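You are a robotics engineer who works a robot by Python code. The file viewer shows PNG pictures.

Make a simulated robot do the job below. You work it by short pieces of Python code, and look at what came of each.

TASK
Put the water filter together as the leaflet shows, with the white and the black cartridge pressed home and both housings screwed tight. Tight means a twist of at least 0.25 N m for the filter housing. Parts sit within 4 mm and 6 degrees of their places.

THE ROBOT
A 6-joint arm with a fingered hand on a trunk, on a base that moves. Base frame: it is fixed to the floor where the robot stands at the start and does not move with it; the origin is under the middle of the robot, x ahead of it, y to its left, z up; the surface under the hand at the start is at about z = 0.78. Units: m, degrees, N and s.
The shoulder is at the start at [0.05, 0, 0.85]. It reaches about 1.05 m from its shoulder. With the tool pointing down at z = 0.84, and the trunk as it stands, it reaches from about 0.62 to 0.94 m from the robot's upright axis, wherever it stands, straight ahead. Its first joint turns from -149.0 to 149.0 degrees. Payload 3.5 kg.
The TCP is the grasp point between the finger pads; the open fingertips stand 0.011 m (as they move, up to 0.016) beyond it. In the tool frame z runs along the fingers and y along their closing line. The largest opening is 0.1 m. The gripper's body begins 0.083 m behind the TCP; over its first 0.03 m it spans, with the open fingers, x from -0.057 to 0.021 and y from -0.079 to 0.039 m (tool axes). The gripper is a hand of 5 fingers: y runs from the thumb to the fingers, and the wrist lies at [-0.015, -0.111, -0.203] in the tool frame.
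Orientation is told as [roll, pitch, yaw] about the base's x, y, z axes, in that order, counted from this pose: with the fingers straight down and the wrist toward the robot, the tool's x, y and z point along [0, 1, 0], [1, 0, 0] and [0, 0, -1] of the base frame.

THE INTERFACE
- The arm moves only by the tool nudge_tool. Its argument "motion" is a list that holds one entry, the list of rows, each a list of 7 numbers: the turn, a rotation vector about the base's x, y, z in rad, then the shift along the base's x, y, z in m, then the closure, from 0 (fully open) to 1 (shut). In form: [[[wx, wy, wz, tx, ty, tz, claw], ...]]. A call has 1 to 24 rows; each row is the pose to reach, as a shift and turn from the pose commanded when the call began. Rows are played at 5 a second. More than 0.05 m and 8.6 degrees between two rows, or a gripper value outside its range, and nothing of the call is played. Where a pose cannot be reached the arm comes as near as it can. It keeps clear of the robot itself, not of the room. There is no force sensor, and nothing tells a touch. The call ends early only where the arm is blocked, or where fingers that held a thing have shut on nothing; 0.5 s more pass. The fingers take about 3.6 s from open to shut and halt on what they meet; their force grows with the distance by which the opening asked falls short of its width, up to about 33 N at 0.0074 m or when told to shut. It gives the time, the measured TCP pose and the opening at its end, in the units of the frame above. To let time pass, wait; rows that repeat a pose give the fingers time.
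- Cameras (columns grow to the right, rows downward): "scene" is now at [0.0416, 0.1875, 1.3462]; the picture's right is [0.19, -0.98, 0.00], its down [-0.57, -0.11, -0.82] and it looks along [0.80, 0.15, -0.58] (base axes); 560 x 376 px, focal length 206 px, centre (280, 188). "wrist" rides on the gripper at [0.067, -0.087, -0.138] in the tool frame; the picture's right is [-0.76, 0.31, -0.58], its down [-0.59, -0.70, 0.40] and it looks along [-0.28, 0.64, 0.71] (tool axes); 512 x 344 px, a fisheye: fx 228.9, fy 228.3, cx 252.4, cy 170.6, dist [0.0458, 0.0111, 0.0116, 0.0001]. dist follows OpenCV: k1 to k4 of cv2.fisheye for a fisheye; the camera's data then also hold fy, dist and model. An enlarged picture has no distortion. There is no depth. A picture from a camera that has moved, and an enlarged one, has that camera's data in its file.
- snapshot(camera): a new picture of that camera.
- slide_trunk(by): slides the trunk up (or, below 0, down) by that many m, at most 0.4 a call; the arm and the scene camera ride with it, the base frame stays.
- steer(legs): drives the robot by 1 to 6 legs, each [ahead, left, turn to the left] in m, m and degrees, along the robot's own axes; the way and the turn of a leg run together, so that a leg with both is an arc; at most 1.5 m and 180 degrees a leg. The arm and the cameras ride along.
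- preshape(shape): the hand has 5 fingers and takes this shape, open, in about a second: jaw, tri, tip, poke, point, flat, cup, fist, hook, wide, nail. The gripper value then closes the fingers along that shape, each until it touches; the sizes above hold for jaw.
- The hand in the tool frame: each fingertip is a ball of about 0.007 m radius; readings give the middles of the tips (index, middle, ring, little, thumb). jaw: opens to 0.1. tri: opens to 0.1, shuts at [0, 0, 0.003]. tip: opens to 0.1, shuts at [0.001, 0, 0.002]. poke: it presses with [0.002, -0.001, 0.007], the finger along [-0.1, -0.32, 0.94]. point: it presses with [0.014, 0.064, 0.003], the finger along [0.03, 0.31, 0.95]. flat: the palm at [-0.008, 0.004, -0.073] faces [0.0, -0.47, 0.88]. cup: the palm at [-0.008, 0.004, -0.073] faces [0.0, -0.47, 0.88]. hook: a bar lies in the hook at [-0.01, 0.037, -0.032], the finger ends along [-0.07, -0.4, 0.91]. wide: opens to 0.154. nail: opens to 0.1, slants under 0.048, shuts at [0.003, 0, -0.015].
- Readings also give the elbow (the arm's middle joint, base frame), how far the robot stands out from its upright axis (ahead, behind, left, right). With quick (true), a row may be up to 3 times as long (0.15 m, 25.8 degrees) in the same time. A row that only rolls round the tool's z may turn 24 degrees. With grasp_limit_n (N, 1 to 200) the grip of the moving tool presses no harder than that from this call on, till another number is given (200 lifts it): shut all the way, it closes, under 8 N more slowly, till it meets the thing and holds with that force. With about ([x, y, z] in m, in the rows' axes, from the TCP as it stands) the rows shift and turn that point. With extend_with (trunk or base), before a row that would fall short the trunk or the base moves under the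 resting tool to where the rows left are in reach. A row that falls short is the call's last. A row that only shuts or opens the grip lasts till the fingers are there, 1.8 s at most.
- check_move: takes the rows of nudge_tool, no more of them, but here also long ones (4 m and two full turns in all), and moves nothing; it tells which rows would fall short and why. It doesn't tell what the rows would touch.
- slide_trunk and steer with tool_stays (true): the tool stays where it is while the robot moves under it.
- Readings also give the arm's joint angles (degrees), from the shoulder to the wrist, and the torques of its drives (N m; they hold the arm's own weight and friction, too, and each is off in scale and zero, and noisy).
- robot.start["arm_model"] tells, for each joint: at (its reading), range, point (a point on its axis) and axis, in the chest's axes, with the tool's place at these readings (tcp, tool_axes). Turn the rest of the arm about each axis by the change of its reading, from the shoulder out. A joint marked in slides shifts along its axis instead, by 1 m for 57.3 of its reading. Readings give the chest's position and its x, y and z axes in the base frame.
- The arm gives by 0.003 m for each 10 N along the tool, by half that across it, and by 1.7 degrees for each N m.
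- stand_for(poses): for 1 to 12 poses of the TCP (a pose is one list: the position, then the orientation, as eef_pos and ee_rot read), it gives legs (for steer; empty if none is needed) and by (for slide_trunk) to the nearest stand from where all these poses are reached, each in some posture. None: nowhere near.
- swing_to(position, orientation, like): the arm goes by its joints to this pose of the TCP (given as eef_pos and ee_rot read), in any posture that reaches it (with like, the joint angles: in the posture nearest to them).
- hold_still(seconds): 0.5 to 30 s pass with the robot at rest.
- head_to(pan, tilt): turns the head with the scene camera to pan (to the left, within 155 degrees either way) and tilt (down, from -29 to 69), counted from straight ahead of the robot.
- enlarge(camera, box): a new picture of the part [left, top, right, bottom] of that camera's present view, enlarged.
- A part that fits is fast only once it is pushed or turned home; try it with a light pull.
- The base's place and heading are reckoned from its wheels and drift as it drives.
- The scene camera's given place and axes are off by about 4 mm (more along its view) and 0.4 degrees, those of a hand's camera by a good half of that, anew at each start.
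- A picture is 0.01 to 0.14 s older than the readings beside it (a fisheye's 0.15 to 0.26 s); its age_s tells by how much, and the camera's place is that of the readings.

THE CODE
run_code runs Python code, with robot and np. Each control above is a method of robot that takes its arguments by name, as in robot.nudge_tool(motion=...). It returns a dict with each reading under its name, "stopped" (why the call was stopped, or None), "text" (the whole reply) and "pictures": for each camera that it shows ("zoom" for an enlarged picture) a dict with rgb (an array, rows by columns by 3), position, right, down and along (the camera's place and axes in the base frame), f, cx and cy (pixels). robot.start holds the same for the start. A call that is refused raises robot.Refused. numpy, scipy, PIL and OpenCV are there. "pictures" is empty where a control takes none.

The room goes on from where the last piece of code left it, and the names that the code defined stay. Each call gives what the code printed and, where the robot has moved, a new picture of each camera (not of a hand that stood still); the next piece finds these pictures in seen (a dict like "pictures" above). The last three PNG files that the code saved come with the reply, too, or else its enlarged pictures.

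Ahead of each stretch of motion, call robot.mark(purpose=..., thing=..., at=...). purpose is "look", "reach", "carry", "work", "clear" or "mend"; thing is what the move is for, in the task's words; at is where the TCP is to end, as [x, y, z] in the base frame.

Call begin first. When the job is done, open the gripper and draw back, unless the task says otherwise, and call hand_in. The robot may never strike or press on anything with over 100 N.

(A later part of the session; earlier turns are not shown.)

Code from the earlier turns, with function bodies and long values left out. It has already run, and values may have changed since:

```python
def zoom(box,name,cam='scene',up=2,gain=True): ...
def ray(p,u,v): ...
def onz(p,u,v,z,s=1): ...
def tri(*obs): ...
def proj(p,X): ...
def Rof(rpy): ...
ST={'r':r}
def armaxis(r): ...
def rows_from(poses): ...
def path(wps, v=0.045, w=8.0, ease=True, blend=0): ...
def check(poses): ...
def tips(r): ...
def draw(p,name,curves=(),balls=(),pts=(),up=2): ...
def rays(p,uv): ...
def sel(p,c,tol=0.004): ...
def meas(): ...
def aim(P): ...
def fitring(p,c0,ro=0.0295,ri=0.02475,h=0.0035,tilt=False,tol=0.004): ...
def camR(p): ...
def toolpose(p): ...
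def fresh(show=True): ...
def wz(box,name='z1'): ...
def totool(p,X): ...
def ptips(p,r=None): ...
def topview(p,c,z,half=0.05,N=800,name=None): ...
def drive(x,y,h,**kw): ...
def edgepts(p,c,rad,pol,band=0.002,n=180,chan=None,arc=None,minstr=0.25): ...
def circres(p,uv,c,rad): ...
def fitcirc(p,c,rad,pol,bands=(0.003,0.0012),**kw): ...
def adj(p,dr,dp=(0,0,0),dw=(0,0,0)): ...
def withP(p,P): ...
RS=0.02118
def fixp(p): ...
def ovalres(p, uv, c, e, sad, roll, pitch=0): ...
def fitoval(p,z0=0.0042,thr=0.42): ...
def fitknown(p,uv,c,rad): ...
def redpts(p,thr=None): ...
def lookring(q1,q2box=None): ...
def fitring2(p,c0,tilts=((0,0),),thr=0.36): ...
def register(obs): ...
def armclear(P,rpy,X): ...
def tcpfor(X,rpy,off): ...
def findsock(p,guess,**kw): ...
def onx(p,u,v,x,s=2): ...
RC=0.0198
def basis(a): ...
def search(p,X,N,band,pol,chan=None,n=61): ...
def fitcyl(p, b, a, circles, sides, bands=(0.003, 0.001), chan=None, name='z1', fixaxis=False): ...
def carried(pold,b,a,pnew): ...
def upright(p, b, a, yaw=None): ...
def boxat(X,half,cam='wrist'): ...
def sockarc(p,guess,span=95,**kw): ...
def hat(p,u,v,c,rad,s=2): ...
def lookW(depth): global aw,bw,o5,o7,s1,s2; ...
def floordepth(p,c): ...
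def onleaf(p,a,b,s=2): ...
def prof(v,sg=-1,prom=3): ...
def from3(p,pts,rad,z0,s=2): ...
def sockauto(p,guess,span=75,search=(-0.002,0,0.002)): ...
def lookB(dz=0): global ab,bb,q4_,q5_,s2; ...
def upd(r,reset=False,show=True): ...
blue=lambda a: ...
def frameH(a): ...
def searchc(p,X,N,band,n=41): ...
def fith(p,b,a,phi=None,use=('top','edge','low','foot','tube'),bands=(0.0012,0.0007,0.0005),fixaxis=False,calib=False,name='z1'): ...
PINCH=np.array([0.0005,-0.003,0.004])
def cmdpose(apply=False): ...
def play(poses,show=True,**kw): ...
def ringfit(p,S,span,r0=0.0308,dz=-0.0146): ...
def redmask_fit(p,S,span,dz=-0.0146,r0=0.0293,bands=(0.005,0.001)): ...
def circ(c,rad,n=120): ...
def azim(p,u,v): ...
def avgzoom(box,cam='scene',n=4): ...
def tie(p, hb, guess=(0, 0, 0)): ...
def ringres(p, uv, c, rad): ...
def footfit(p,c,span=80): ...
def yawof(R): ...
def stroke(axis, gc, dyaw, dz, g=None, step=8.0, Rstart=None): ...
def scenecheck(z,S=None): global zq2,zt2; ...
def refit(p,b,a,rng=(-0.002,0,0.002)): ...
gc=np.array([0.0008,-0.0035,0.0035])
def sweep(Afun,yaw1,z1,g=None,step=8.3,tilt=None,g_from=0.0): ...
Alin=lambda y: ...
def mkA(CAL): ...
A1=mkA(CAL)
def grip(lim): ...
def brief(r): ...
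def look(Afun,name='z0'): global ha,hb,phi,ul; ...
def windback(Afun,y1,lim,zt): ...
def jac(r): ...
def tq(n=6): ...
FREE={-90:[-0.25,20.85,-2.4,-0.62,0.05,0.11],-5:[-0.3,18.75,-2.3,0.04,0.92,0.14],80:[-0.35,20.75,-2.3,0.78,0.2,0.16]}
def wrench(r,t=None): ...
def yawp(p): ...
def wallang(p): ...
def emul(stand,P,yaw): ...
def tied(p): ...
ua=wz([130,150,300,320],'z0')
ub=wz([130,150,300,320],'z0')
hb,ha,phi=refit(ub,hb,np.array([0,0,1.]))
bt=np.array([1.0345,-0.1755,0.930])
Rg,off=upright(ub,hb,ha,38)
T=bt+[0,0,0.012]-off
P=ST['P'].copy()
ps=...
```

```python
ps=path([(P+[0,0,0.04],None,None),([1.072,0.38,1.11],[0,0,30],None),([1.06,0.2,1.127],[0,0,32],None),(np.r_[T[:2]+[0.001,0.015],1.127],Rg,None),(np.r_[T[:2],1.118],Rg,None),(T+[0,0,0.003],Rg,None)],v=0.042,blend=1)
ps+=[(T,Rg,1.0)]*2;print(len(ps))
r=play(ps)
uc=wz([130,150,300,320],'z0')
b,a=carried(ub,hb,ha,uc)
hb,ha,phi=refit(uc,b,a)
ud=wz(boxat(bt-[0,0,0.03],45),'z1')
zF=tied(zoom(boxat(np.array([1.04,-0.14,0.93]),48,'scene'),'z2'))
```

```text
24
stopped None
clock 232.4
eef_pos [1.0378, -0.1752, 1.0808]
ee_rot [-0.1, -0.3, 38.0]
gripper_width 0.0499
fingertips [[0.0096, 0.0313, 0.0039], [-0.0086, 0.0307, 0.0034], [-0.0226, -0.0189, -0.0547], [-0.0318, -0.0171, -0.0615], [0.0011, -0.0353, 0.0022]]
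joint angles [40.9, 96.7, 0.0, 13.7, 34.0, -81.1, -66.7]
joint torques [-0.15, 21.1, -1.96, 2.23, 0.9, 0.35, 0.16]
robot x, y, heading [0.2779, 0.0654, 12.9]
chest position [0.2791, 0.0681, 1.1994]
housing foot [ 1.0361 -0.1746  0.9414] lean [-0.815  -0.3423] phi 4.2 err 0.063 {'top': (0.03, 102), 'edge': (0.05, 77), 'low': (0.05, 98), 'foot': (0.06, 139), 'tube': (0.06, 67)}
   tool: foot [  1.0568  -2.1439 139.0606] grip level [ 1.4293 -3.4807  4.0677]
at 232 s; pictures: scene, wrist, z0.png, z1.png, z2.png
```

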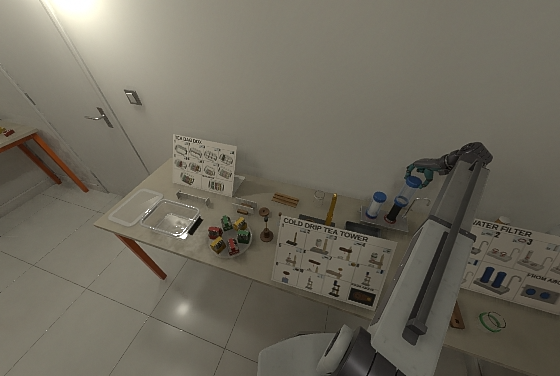

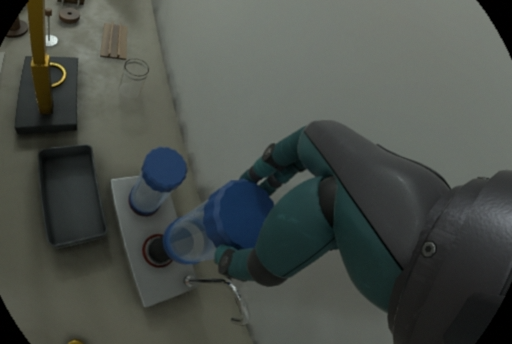

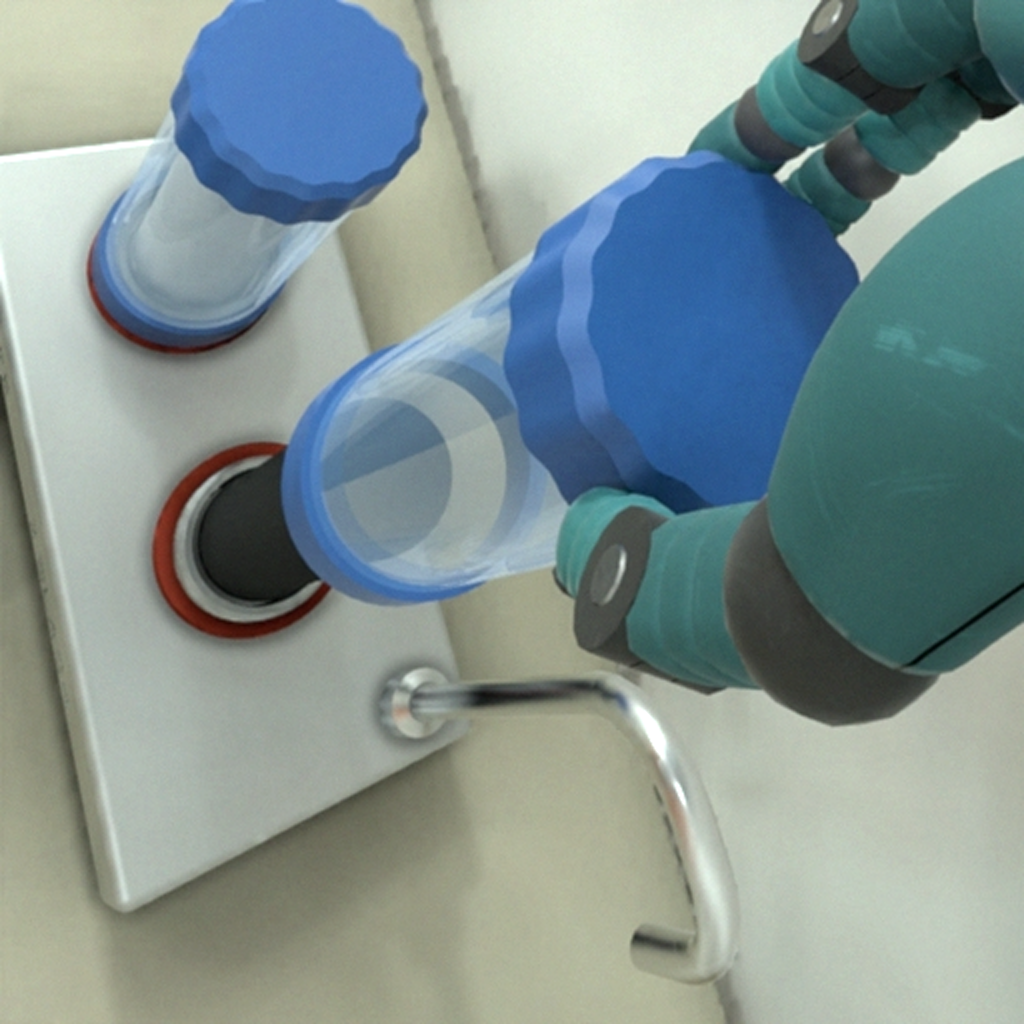

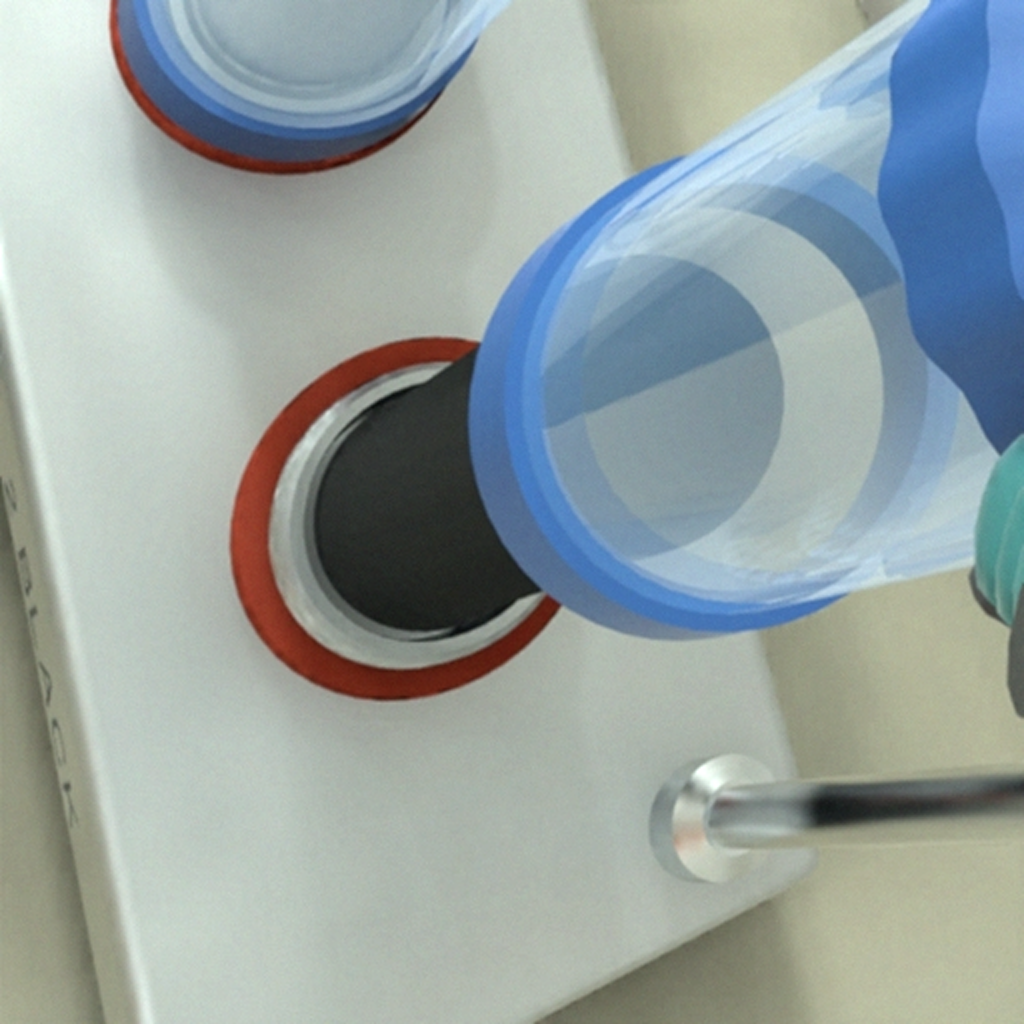

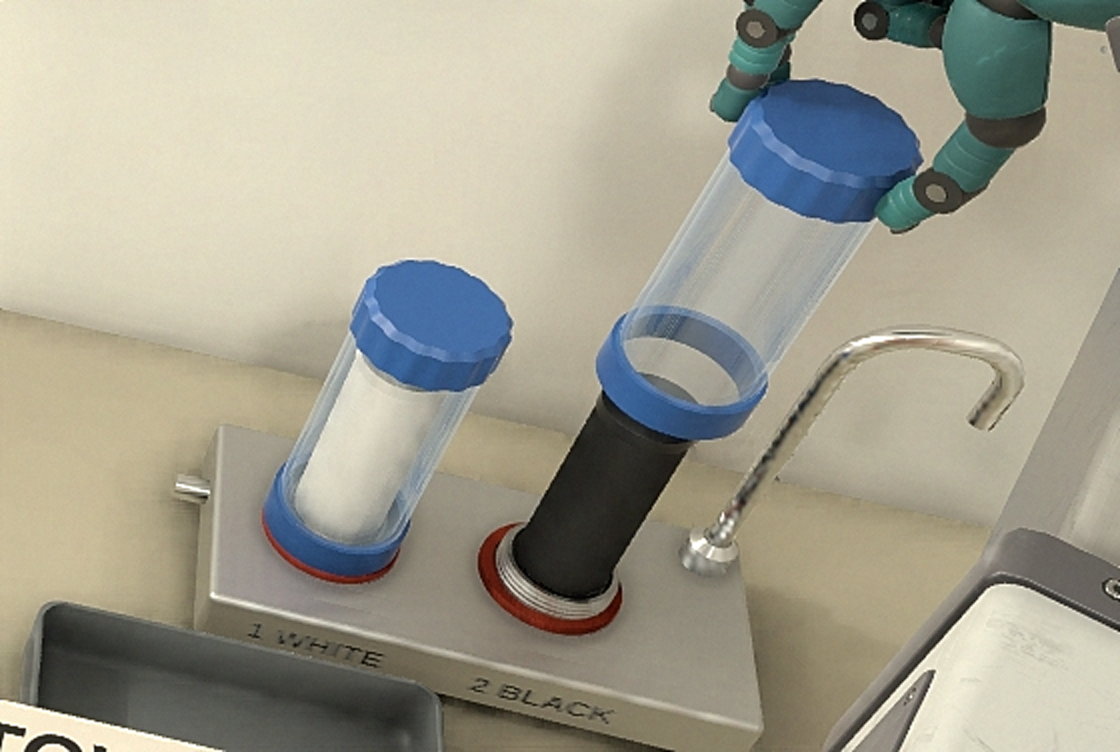

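```python
uv=np.array([(600,259),(640,254),(690,263),(740,295),(772,345),(784,400),(775,455),(745,505),(700,538),(650,556)])/2
ct=fitknown(ud,uv,bt,RC)
uv=np.array([(302,520),(312,470),(345,420),(395,390),(310,570),(340,615),(385,637),(430,640),(475,627)])/2
c=fitknown(ud,uv,np.array([1.032,-0.176,0.827]),RS);az=np.degrees(np.arctan2(*(ud['position']-c)[[1,0]]))
k=fitcirc(ud,c,RS,1,bands=(0.0005,0.0004),arc=(az-105,az+105));c2=fitknown(ud,k[2],c,RS)
kr=redmask_fit(ud,np.r_[c2[:2],0.827],115)
ue=wz(boxat(np.array([1.04,-0.082,0.9]),50),'z0')
h1b,h1a,h1p=refit(ue,np.r_[kr[0][:2]+[0.008,0.094],0.815],np.array([0,0,1.]),rng=(-0.003,-0.0015,0,0.0015,0.003))
print('scene: foot',footfit(zF,hb)[0],'black top',onz(zF,652,408,0.930,2));redmask_fit(zF,np.array([1.034,-0.176,0.827]),105);footfit(zF,[1.042,-0.081,0.815])
```

```text
known-size circle [ 1.0336 -0.1714  0.9279] 0.0669377345546493
known-size circle [ 1.0338 -0.1722  0.8216] 0.07321495886870866
circle [ 1.0342 -0.1725  0.8216] r 0.02121 res 0.038 n 180
known-size circle [ 1.0341 -0.1725  0.8221] 0.03689384179597806
circle [ 1.0338 -0.172   0.8124] r 0.02984 res 0.053 n 180
housing foot [ 1.0411 -0.0788  0.8161] lean [0.0788 0.089 ] phi 22.5 err 0.060 {'top': (0.03, 123), 'edge': (0.05, 131), 'low': (0.05, 140), 'foot': (0.03, 127), 'tube': (0.1, 77)}
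   tool: foot [ 73.5518  60.2034 264.5902] grip level [ 73.4253  61.1512 129.5936]
foot [ 1.0388 -0.1776  0.9414] 0.14794204684659246
scene: foot [ 1.0388 -0.1776  0.9414] black top [ 1.0354 -0.1741  0.93  ]
circle [ 1.0346 -0.1751  0.8124] r 0.02976 res 0.179 n 179
foot [ 1.0431 -0.0813  0.815 ] 0.12638992019033818
at 232 s; pictures: z0.png, z1.png
```

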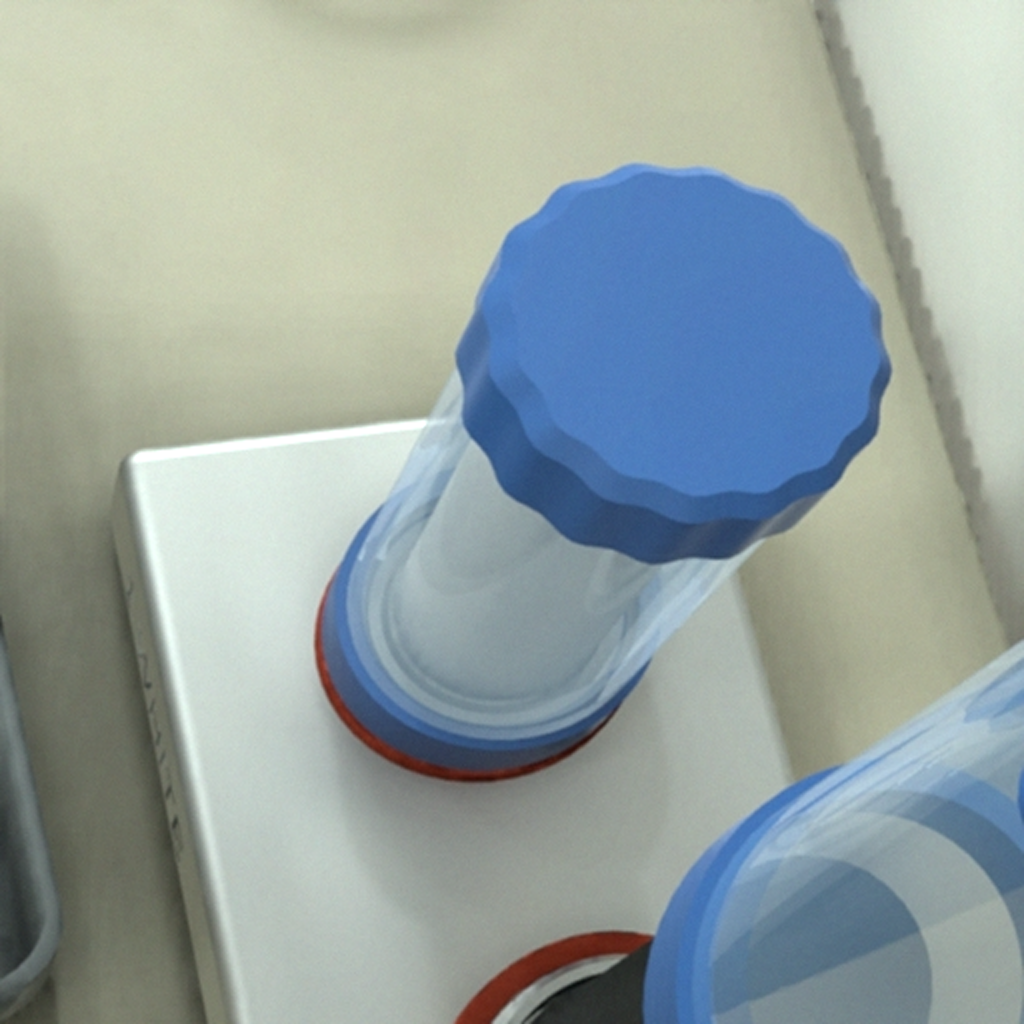

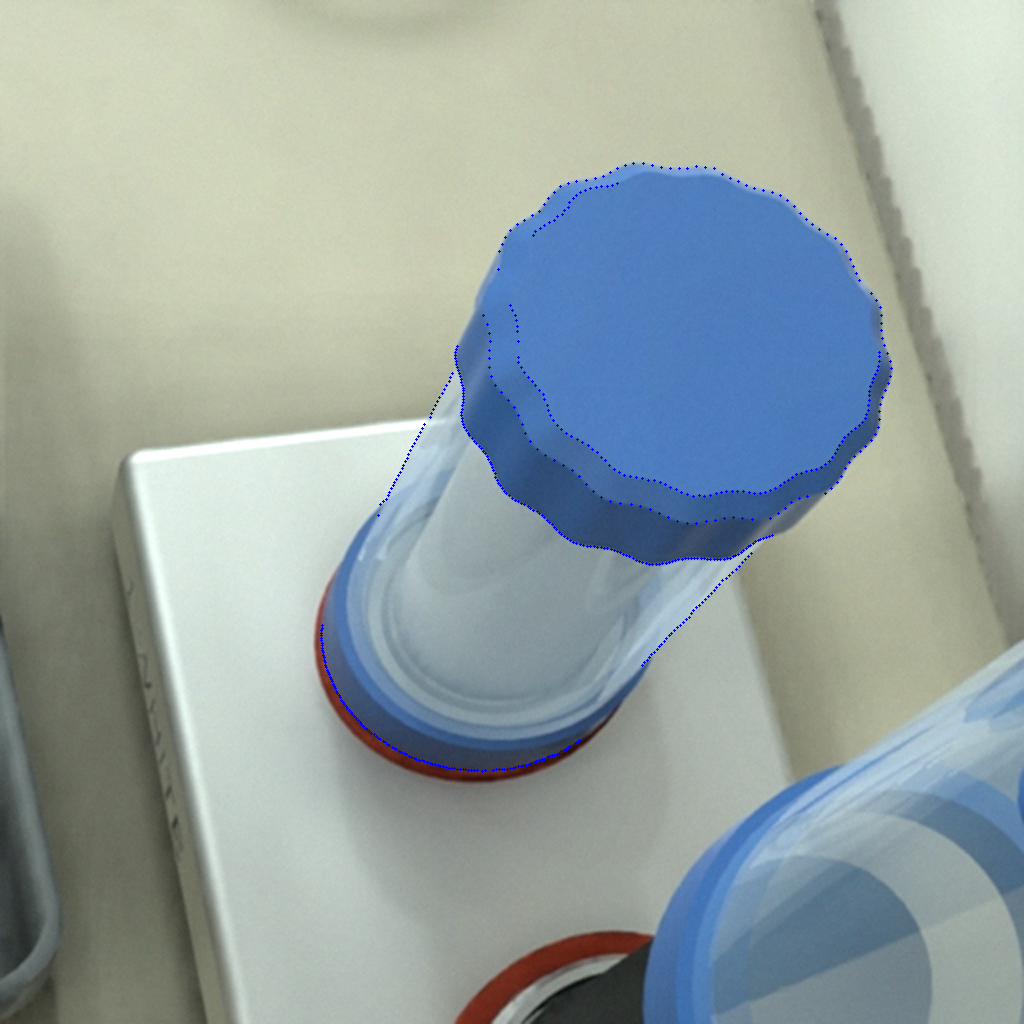

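```python
wp=[]
for F,y in (([1.0331,-0.1715,0.938],39),([1.0331,-0.1720,0.915],44),([1.0334,-0.1738,0.837],72)):
    Rg,off=upright(uc,hb,ha,y);wp.append((np.array(F)-off,Rg,None))
ps=path(wp,v=0.011);ps.append(ps[-1]);check(ps);print([p[0].round(4) for p in ps[:3]])
r=play(ps)
uf=wz([130,150,300,320],'z0')
b,a=carried(uc,hb,ha,uf)
hb,ha,phi=refit(uf,b,a)
kr=redmask_fit(uf,np.array([1.0336,-0.173,0.827]),65)
ug=wz(boxat(np.array([1.04,-0.082,0.87]),60),'z0')
zF=tied(zoom(boxat(np.array([1.036,-0.15,0.84]),26,'scene'),'z2'))
footfit(zF,hb+[0.002,-0.002,0]);redmask_fit(zF,np.array([1.034,-0.176,0.827]),90)
```

```text
every row is in reach
fingertips at the last pose, as now bent (base frame): [[1.037, -0.139, 0.972], [1.054, -0.144, 0.972], [1.052, -0.196, 1.031], [1.062, -0.196, 1.038], [1.024, -0.204, 0.974]]
[array([ 1.0367, -0.1704,  1.0771]), array([ 1.0367, -0.1705,  1.0664]), array([ 1.0366, -0.1706,  1.0558])]
stopped None
clock 235.1
eef_pos [1.0359, -0.1712, 0.9752]
ee_rot [0.1, 0.7, 72.0]
gripper_width 0.0499
fingertips [[0.0096, 0.0313, 0.0039], [-0.0089, 0.0324, 0.0039], [-0.0226, -0.0189, -0.0547], [-0.0318, -0.0171, -0.0615], [0.0, -0.0337, 0.0027]]
joint angles [40.5, 88.5, 0.0, 17.0, 35.8, -94.5, -98.4]
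joint torques [-0.3, 21.86, -1.73, -2.18, 0.96, -0.05, 0.19]
robot x, y, heading [0.2779, 0.0654, 12.9]
chest position [0.2791, 0.0681, 1.1994]
housing foot [ 1.0337 -0.1741  0.8373] lean [0.1053 0.0755] phi 17.0 err 0.077 {'top': (0.03, 103), 'edge': (0.08, 78), 'low': (0.04, 96), 'foot': (0.1, 119), 'tube': (0.04, 66)}
   tool: foot [  0.4326  -2.2815 138.7218] grip level [ 0.848  -3.4742  3.7277]
circle [ 1.0331 -0.1743  0.8124] r 0.02950 res 0.048 n 180
foot [ 1.0342 -0.1744  0.8373] 0.12634191394549943
circle [ 1.0346 -0.1749  0.8124] r 0.02980 res 0.058 n 180
at 235 s; pictures: scene, wrist, z1.png, z0.png, z2.png
```

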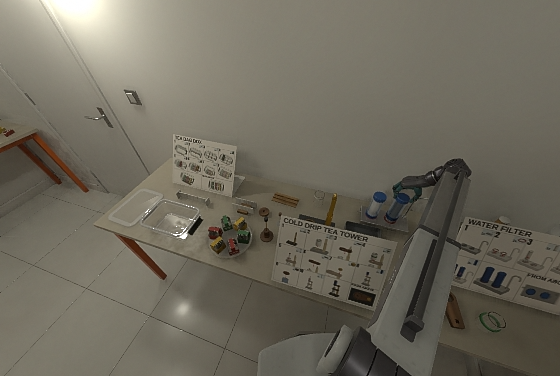

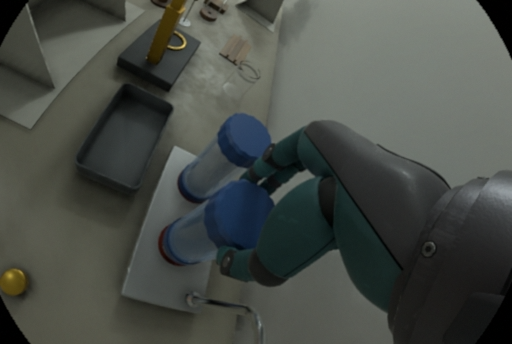

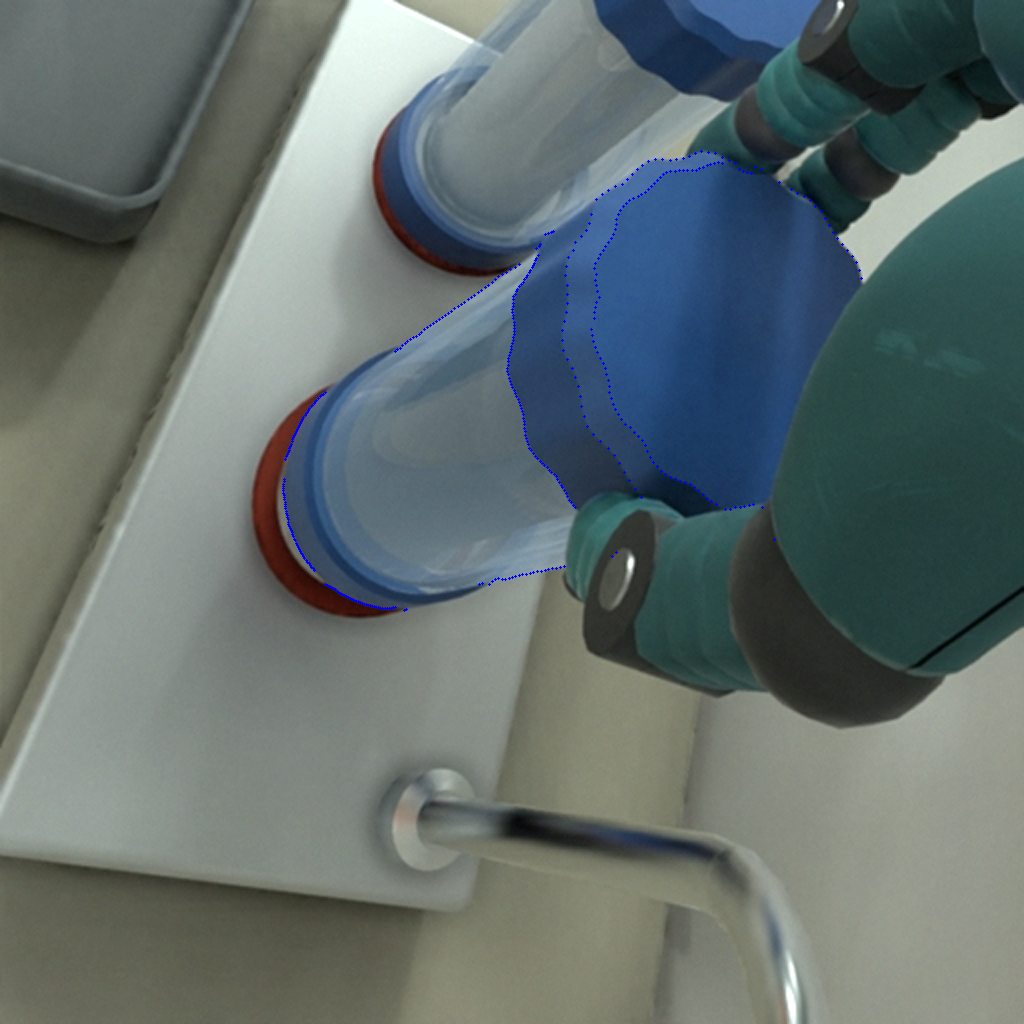

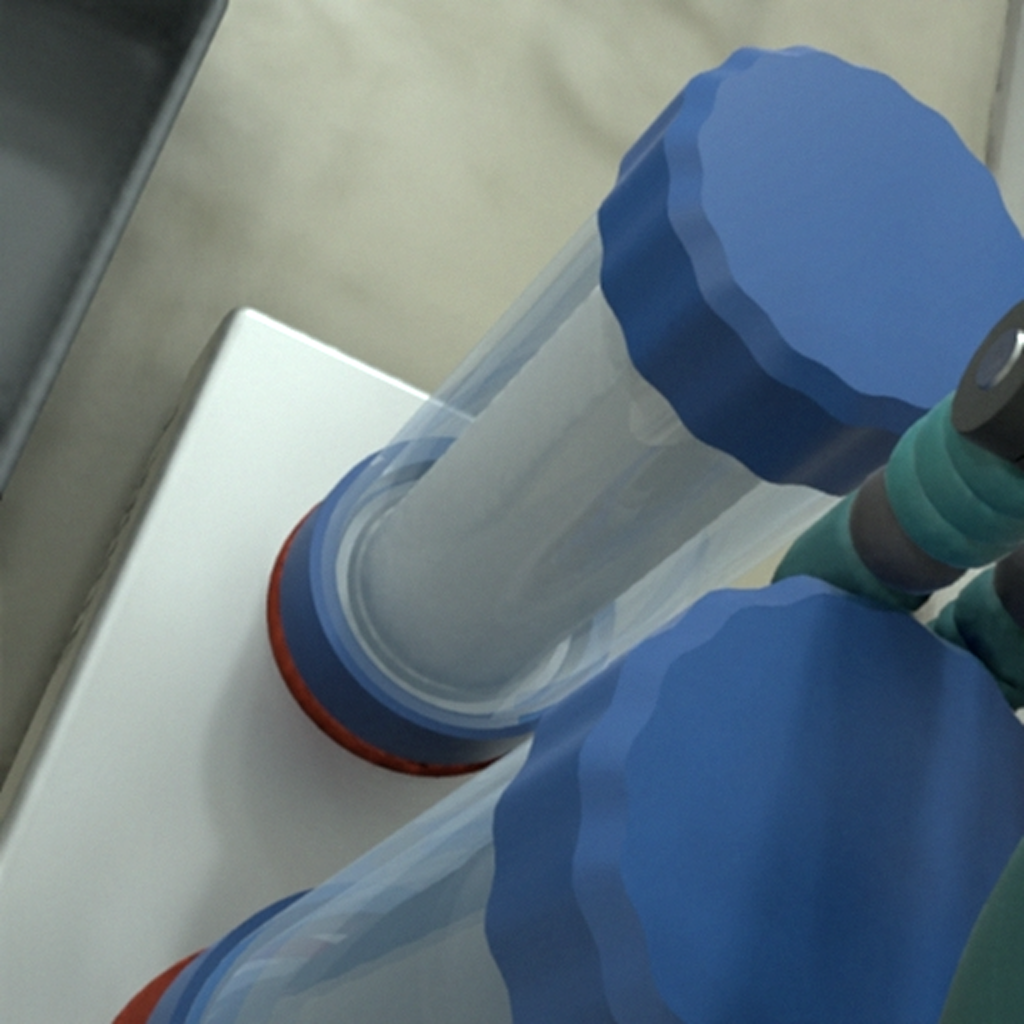

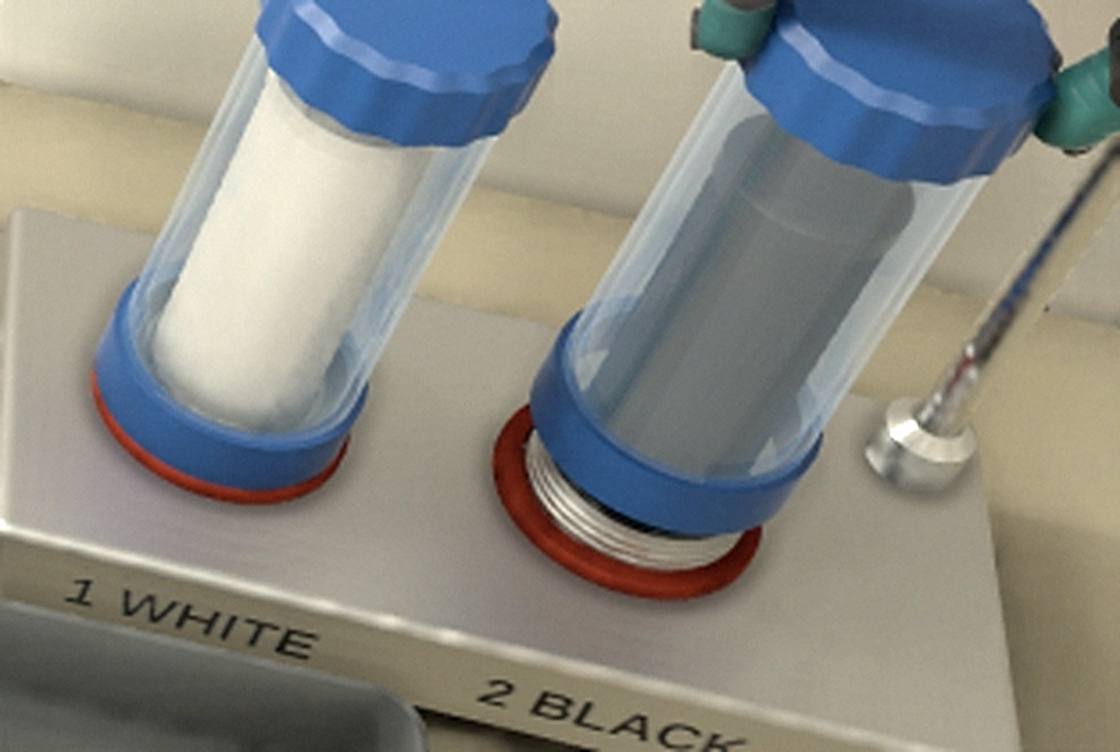

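```python
sp=onz(uf,437,820,0.826,2);print('spout foot',sp,np.linalg.norm(sp[:2]-[1.0327,-0.175]))
S2w=np.array([1.0327,-0.1750,0.827])
Rg,off=upright(uf,hb,ha,74)
Fa=S2w+[0,0,0.004];Fb=S2w+[0,0,-0.0040]
ps=path([(Fa-off,Rg,None),(Fb-off,Rg,None)],v=0.0035)
r=play(ps)
uh=wz([130,150,300,320],'z0')
b,a=carried(uf,hb,ha,uh)
hb,ha,phi=refit(uh,b,a)
kr=redmask_fit(uh,np.array([1.0336,-0.174,0.827]),55,bands=(0.002,0.001))
def scene2(z):
    global zF
    zF=tied(zoom(boxat(np.array([1.036,-0.15,0.84]),26,'scene'),'z2'))
    footfit(zF,[1.0338,-0.1754,z]);redmask_fit(zF,np.array([1.0346,-0.175,0.827]),70,bands=(0.002,0.001));footfit(zF,[1.043,-0.0813,0.815])
scene2(hb[2]);print(ST['P'])
```

```text
spout foot [ 1.0603 -0.2443  0.826 ] 0.0745672011963458
stopped None
clock 236.6
eef_pos [1.0355, -0.1723, 0.9629]
ee_rot [0.0, 0.5, 73.7]
gripper_width 0.0499
fingertips [[0.0096, 0.0313, 0.0039], [-0.0089, 0.0324, 0.0039], [-0.0226, -0.0189, -0.0547], [-0.0318, -0.0171, -0.0615], [-0.0012, -0.0338, 0.0028]]
joint angles [40.5, 87.6, 0.0, 17.2, 35.8, -94.8, -100.4]
joint torques [-0.37, 17.89, -1.98, -5.11, 0.58, -0.49, 0.16]
robot x, y, heading [0.278, 0.0654, 12.9]
chest position [0.279, 0.0681, 1.1995]
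housing foot [ 1.0328 -0.1754  0.8231] lean [0.0931 0.1763] phi 19.2 err 0.066 {'top': (0.04, 104), 'edge': (0.07, 79), 'low': (0.05, 99), 'foot': (0.03, 120), 'tube': (0.07, 67)}
   tool: foot [  0.3376  -2.3176 138.6414] grip level [ 0.5799 -3.4005  3.646 ]
circle [ 1.033  -0.1754  0.8124] r 0.02938 res 0.036 n 180
foot [ 1.0358 -0.1766  0.8231] 0.19406310176829297
circle [ 1.0345 -0.175   0.8124] r 0.02968 res 0.072 n 180
foot [ 1.0433 -0.0813  0.815 ] 0.08710596246807624
[ 1.0345 -0.1719  0.9617]
at 237 s; pictures: scene, wrist, z0.png, z1.png, z2.png
```

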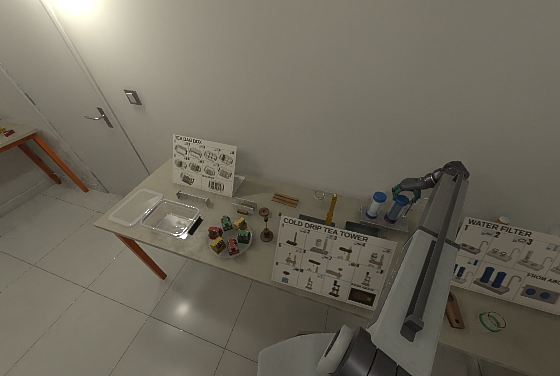

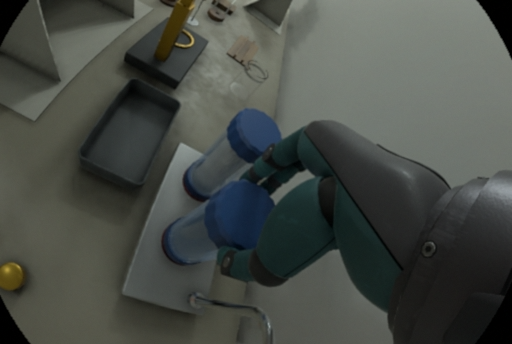

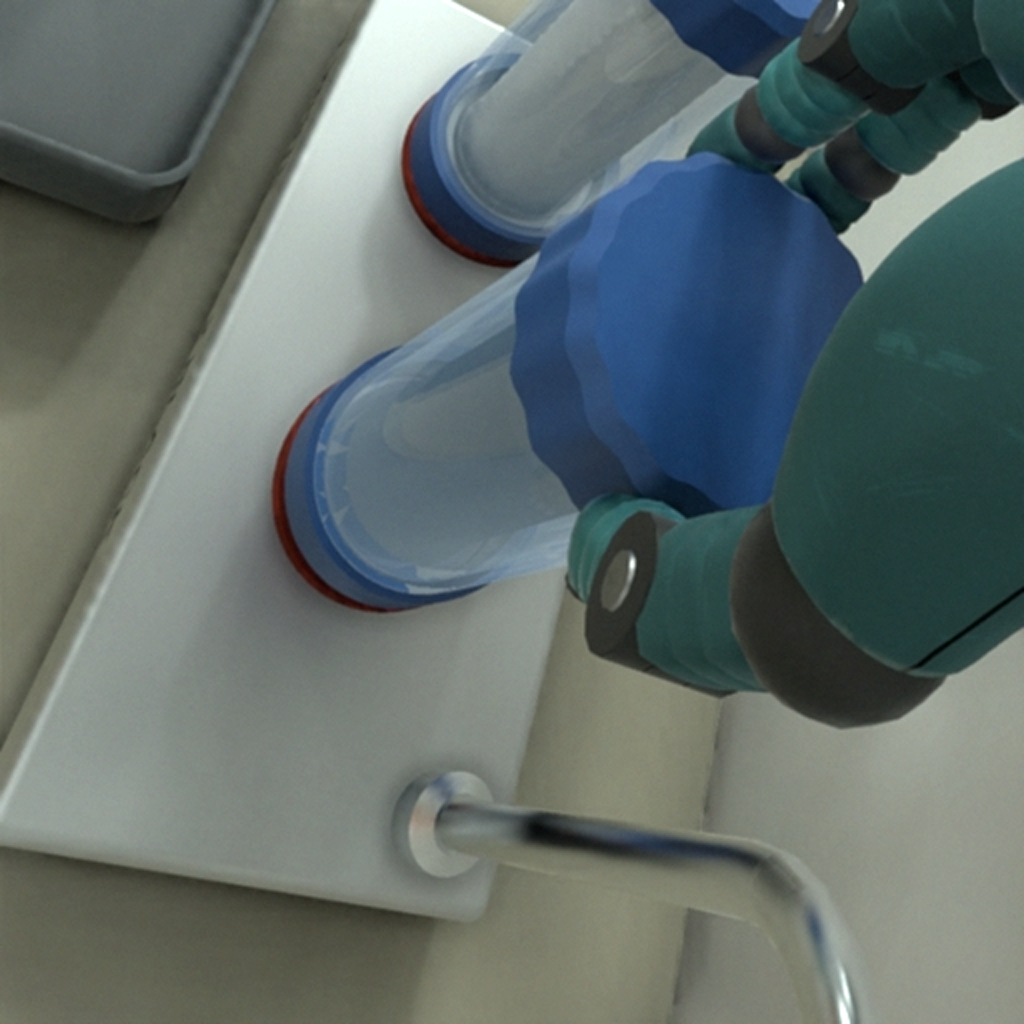

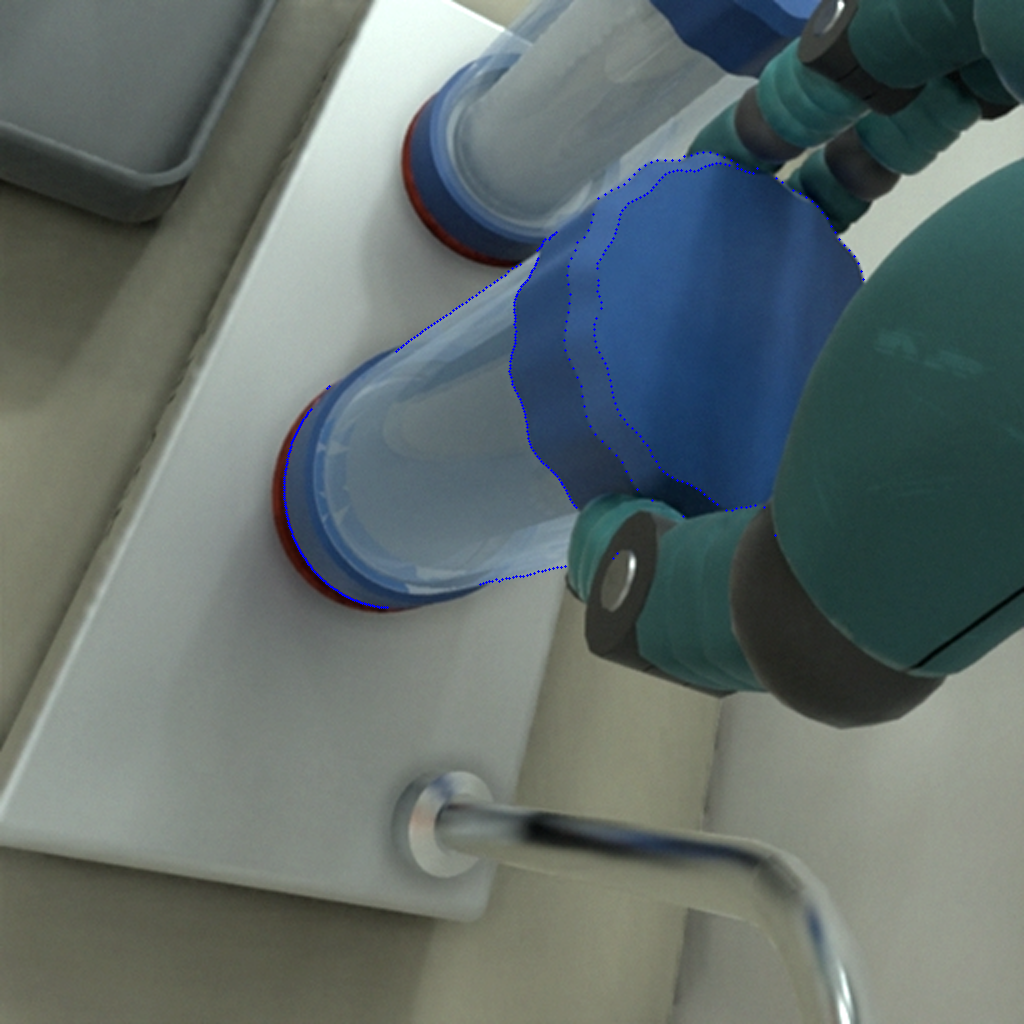

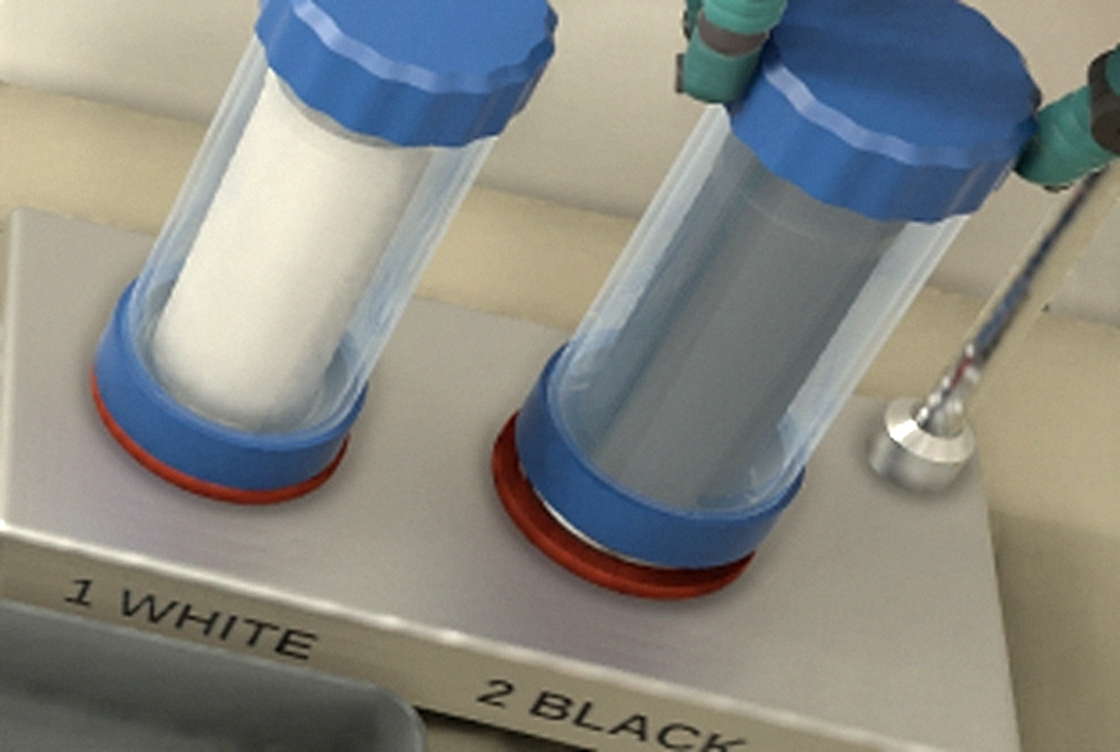

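```python
Q22=Rof([0,0,-22]);B2=np.array([1.0331,-0.1748,0])
A2=lambda y: B2+Q22.apply(A1(y+22)-A1(96))
def wrench2(r):
    q=dict(r);t=np.array(r['joint torques'])[[0,1,3,4,5,6]]-mkA({k:np.array(v) for k,v in FREE.items()})(r['ee_rot'][2]+22)
    J=jac(r);sg=np.array([0.4,0.6,1.0,0.15,0.15,0.04]);pr=np.array([20,20,20,0.25,0.25,5])
    w=np.linalg.lstsq(np.r_[J/sg[:,None],np.diag(1/pr)],np.r_[t/sg,np.zeros(6)],rcond=None)[0];print('  hand exerts F',w[:3].round(1),'M',w[3:].round(2),'lag',round(r['ee_rot'][2]-yawof(ST['R']),1));return w
ph0=np.degrees(phi)-yawp(uh)[2]
ps=sweep(A2,-90,ST['P'][2]-0.0008);check(ps)
robot.mark(purpose='work',thing='second filter housing',at=[float(x) for x in ps[-1][0]])
r=play(ps,show=False);brief(r);wrench2(r)
slip=(look(A2)-yawp(ul)[2]-ph0+4)%22.5-4;print('slip',slip,A2(-90))
```

```text
every row is in reach
fingertips at the last pose, as now bent (base frame): [[1.045, -0.205, 0.957], [1.027, -0.206, 0.957], [1.013, -0.156, 1.016], [1.004, -0.158, 1.023], [1.035, -0.14, 0.959]]
t 241.1 [1.0359, -0.1747, 0.9608] [0.4, 0.4, -89.7] w 0.0503 tq [-0.08, 17.71, -1.73, -3.08, -0.43, -0.14, 0.14] tips x [0.009, -0.0089, 0.0016]
  hand exerts F [-1.1  0.3 -2.5] M [-0.09  0.1  -0.19] lag 0.3
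housing foot [ 1.0382 -0.171   0.8224] lean [-0.0665 -0.1312] phi 11.5 err 0.063 {'top': (0.04, 104), 'edge': (0.06, 71), 'low': (0.05, 98), 'foot': (0.03, 135), 'tube': (0.16, 46)}
   tool: foot [  0.8734  -2.1883 138.4797] grip level [ 1.8725 -2.9709  3.4857]
slip -1.8856495403069005 [ 1.037  -0.1707 -0.0003]
at 241 s; pictures: scene, wrist, z0.png, z1.png
```

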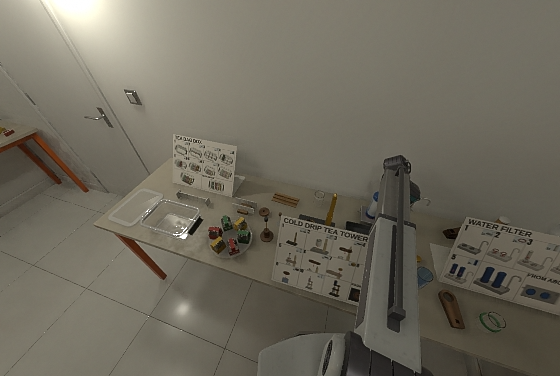

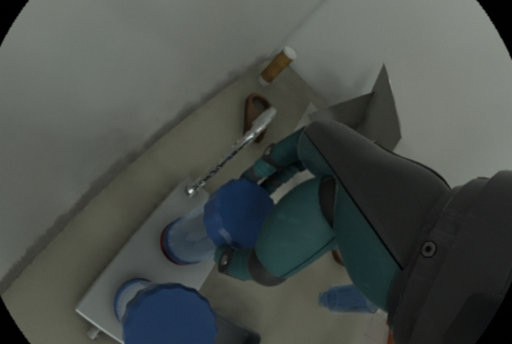

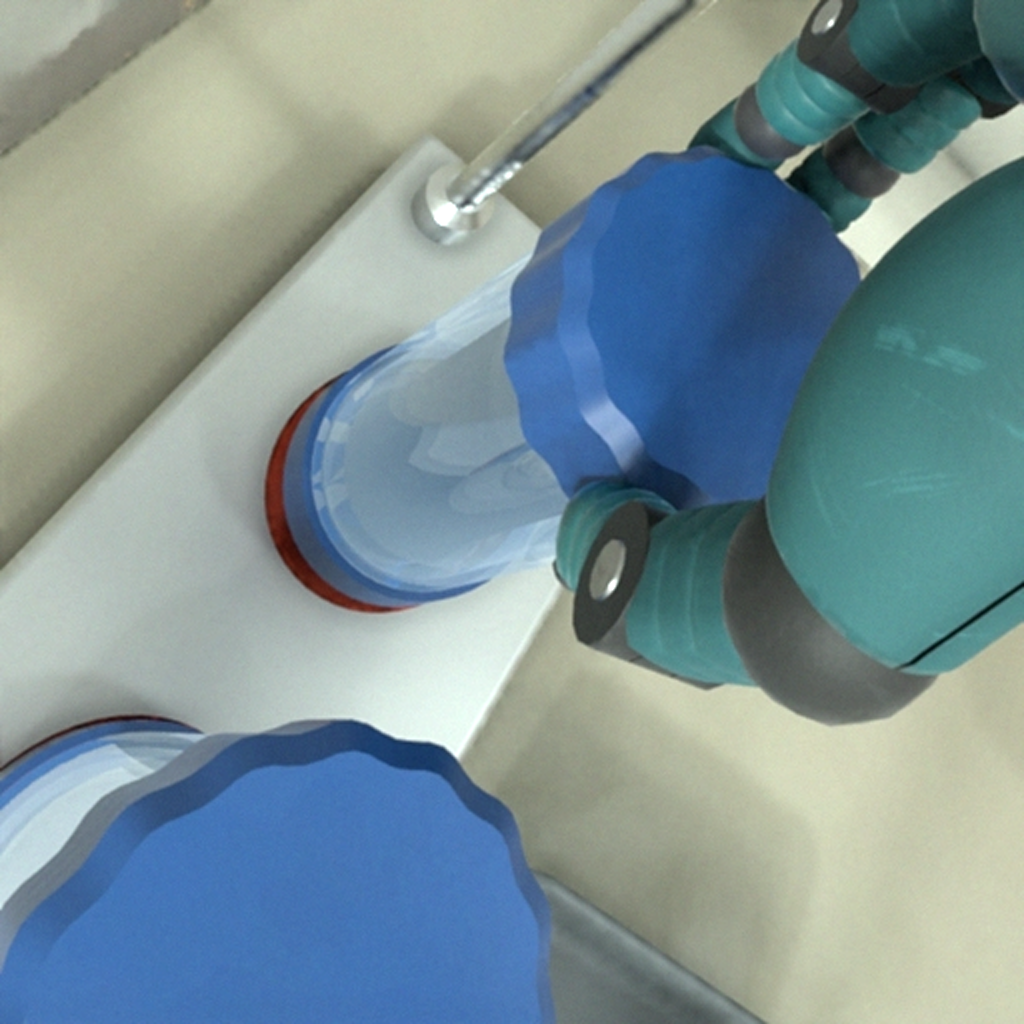

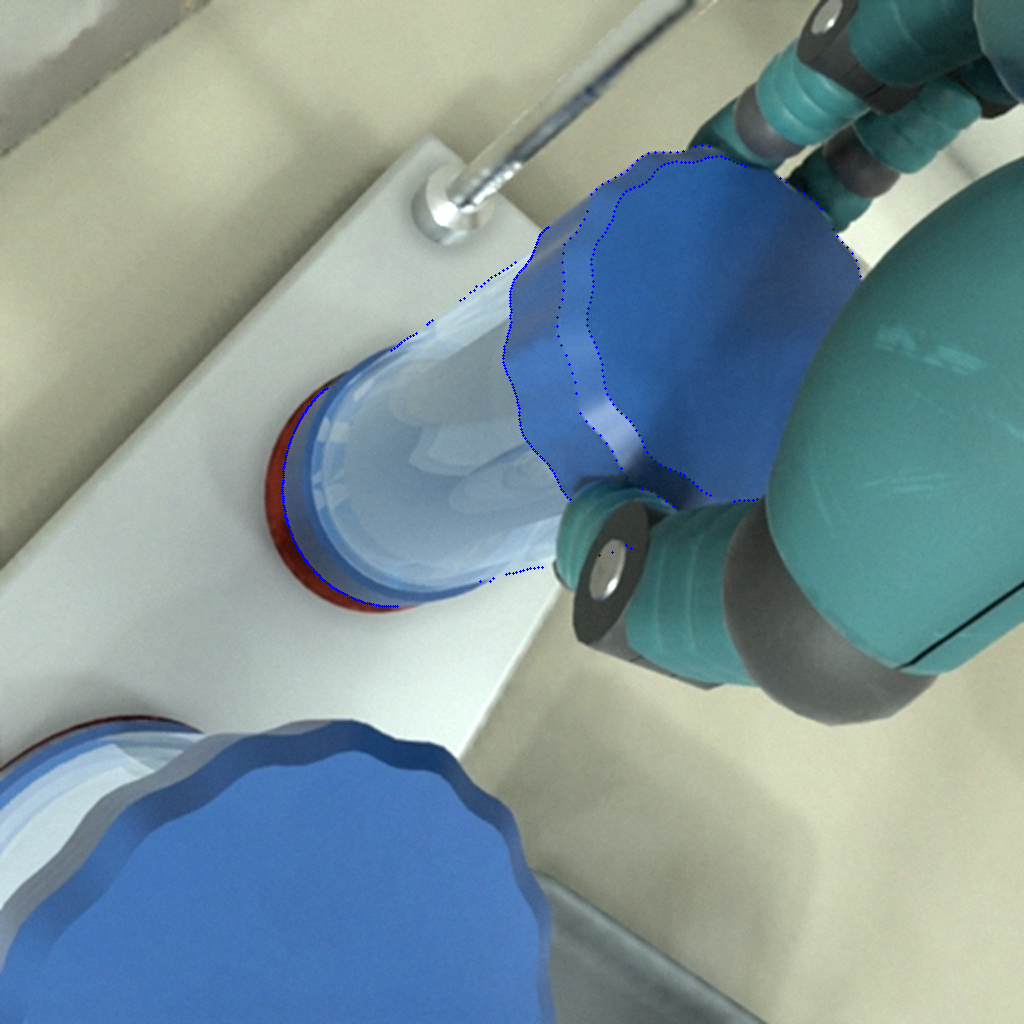

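```python
B2=B2+[0.0005,0,0]
def cycle2(zt):
    global ph0,r
    robot.mark(purpose='work',thing='second filter housing',at=[float(ST['P'][0]),float(ST['P'][1]),float(zt-0.0014)])
    r=windback(A2,74,16,zt);wrench2(r)
    ph0=look(A2)-yawp(ul)[2];scene2(hb[2])
    r=play(sweep(A2,-90,ST['P'][2]-0.0014),show=False);brief(r);w=wrench2(r)
    slip=(look(A2)-yawp(ul)[2]-ph0+4)%22.5-4;print('slip %.1f'%slip);return abs(slip)>3 or abs(w[5])>0.35
for zt_ in (0.9605,0.9591):
    if cycle2(zt_): break
```

```text
t 248.4 [1.0358, -0.1721, 0.9611] [0.1, 0.4, 74.1] w 0.0495 tq [-0.08, 21.61, -1.84, -2.27, 0.82, 0.01, 0.17] tips x [0.0086, -0.0083, 0.0002]
  hand exerts F [-0.  -0.3  0.3] M [ 0.03 -0.04 -0.04] lag 0.1
housing foot [ 1.0333 -0.1755  0.8234] lean [0.1303 0.0182] phi 11.2 err 0.061 {'top': (0.05, 101), 'edge': (0.05, 68), 'low': (0.05, 93), 'foot': (0.02, 115), 'tube': (0.05, 64)}
   tool: foot [  0.3211  -2.9637 137.131 ] grip level [ 0.6131 -4.1433  2.1365]
foot [ 1.0343 -0.1756  0.8234] 0.1846929874368304
circle [ 1.0342 -0.1747  0.8124] r 0.02950 res 0.099 n 180
foot [ 1.0432 -0.0812  0.815 ] 0.07546116922647894
t 253.0 [1.0378, -0.175, 0.961] [0.6, 0.7, -90.0] w 0.0481 tq [-1.1, 20.15, -1.99, -2.52, -0.48, 0.28, 0.21] tips x [0.0096, -0.0083, 0.0002]
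  hand exerts F [0.1 1.3 0.4] M [-0.1   0.03 -0.15] lag 0.0
housing foot [ 1.0382 -0.1703  0.8219] lean [-0.3117 -0.0379] phi 4.8 err 0.059 {'top': (0.03, 100), 'edge': (0.08, 69), 'low': (0.05, 98), 'foot': (0.02, 133), 'tube': (0.16, 43)}
   tool: foot [  0.0061  -2.4231 137.2159] grip level [ 0.8112 -3.845   2.2258]
slip 0.1
t 260.7 [1.0362, -0.171, 0.9596] [0.2, 0.5, 73.9] w 0.0504 tq [0.4, 21.24, -1.77, -1.81, 0.51, 0.02, 0.11] tips x [0.0096, -0.0083, 0.0003]
  hand exerts F [-0.1 -1.1 -0.3] M [-0.01  0.02  0.04] lag -0.1
housing foot [ 1.0329 -0.1754  0.8219] lean [0.1963 0.0064] phi 4.3 err 0.067 {'top': (0.04, 101), 'edge': (0.05, 81), 'low': (0.06, 98), 'foot': (0.03, 109), 'tube': (0.06, 65)}
   tool: foot [  0.7688  -2.7221 137.2315] grip level [ 0.8116 -4.1636  2.2392]
foot [ 1.0343 -0.1755  0.8219] 0.14160258660800112
circle [ 1.0343 -0.1748  0.8124] r 0.02959 res 0.054 n 180
foot [ 1.0432 -0.0811  0.815 ] 0.08454166178150507
t 265.2 [1.0369, -0.1747, 0.9574] [0.3, 0.4, -89.8] w 0.0502 tq [-2.02, 21.26, -1.58, -2.37, -0.19, 0.34, 0.14] tips x [0.0096, -0.008, 0.0011]
  hand exerts F [0.4 2.5 1.8] M [ 0.03  0.07 -0.08] lag 0.2
housing foot [ 1.0377 -0.1703  0.8202] lean [ 0.0048 -0.0016] phi 21.0 err 0.067 {'top': (0.04, 104), 'edge': (0.08, 77), 'low': (0.05, 99), 'foot': (0.03, 134), 'tube': (0.12, 42)}
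   tool: foot [  0.1427  -3.0736 137.5758] grip level [ 1.0599 -4.0099  2.5822]
slip 0.4
at 265 s; pictures: scene, wrist, z2.png, z0.png, z1.png
```

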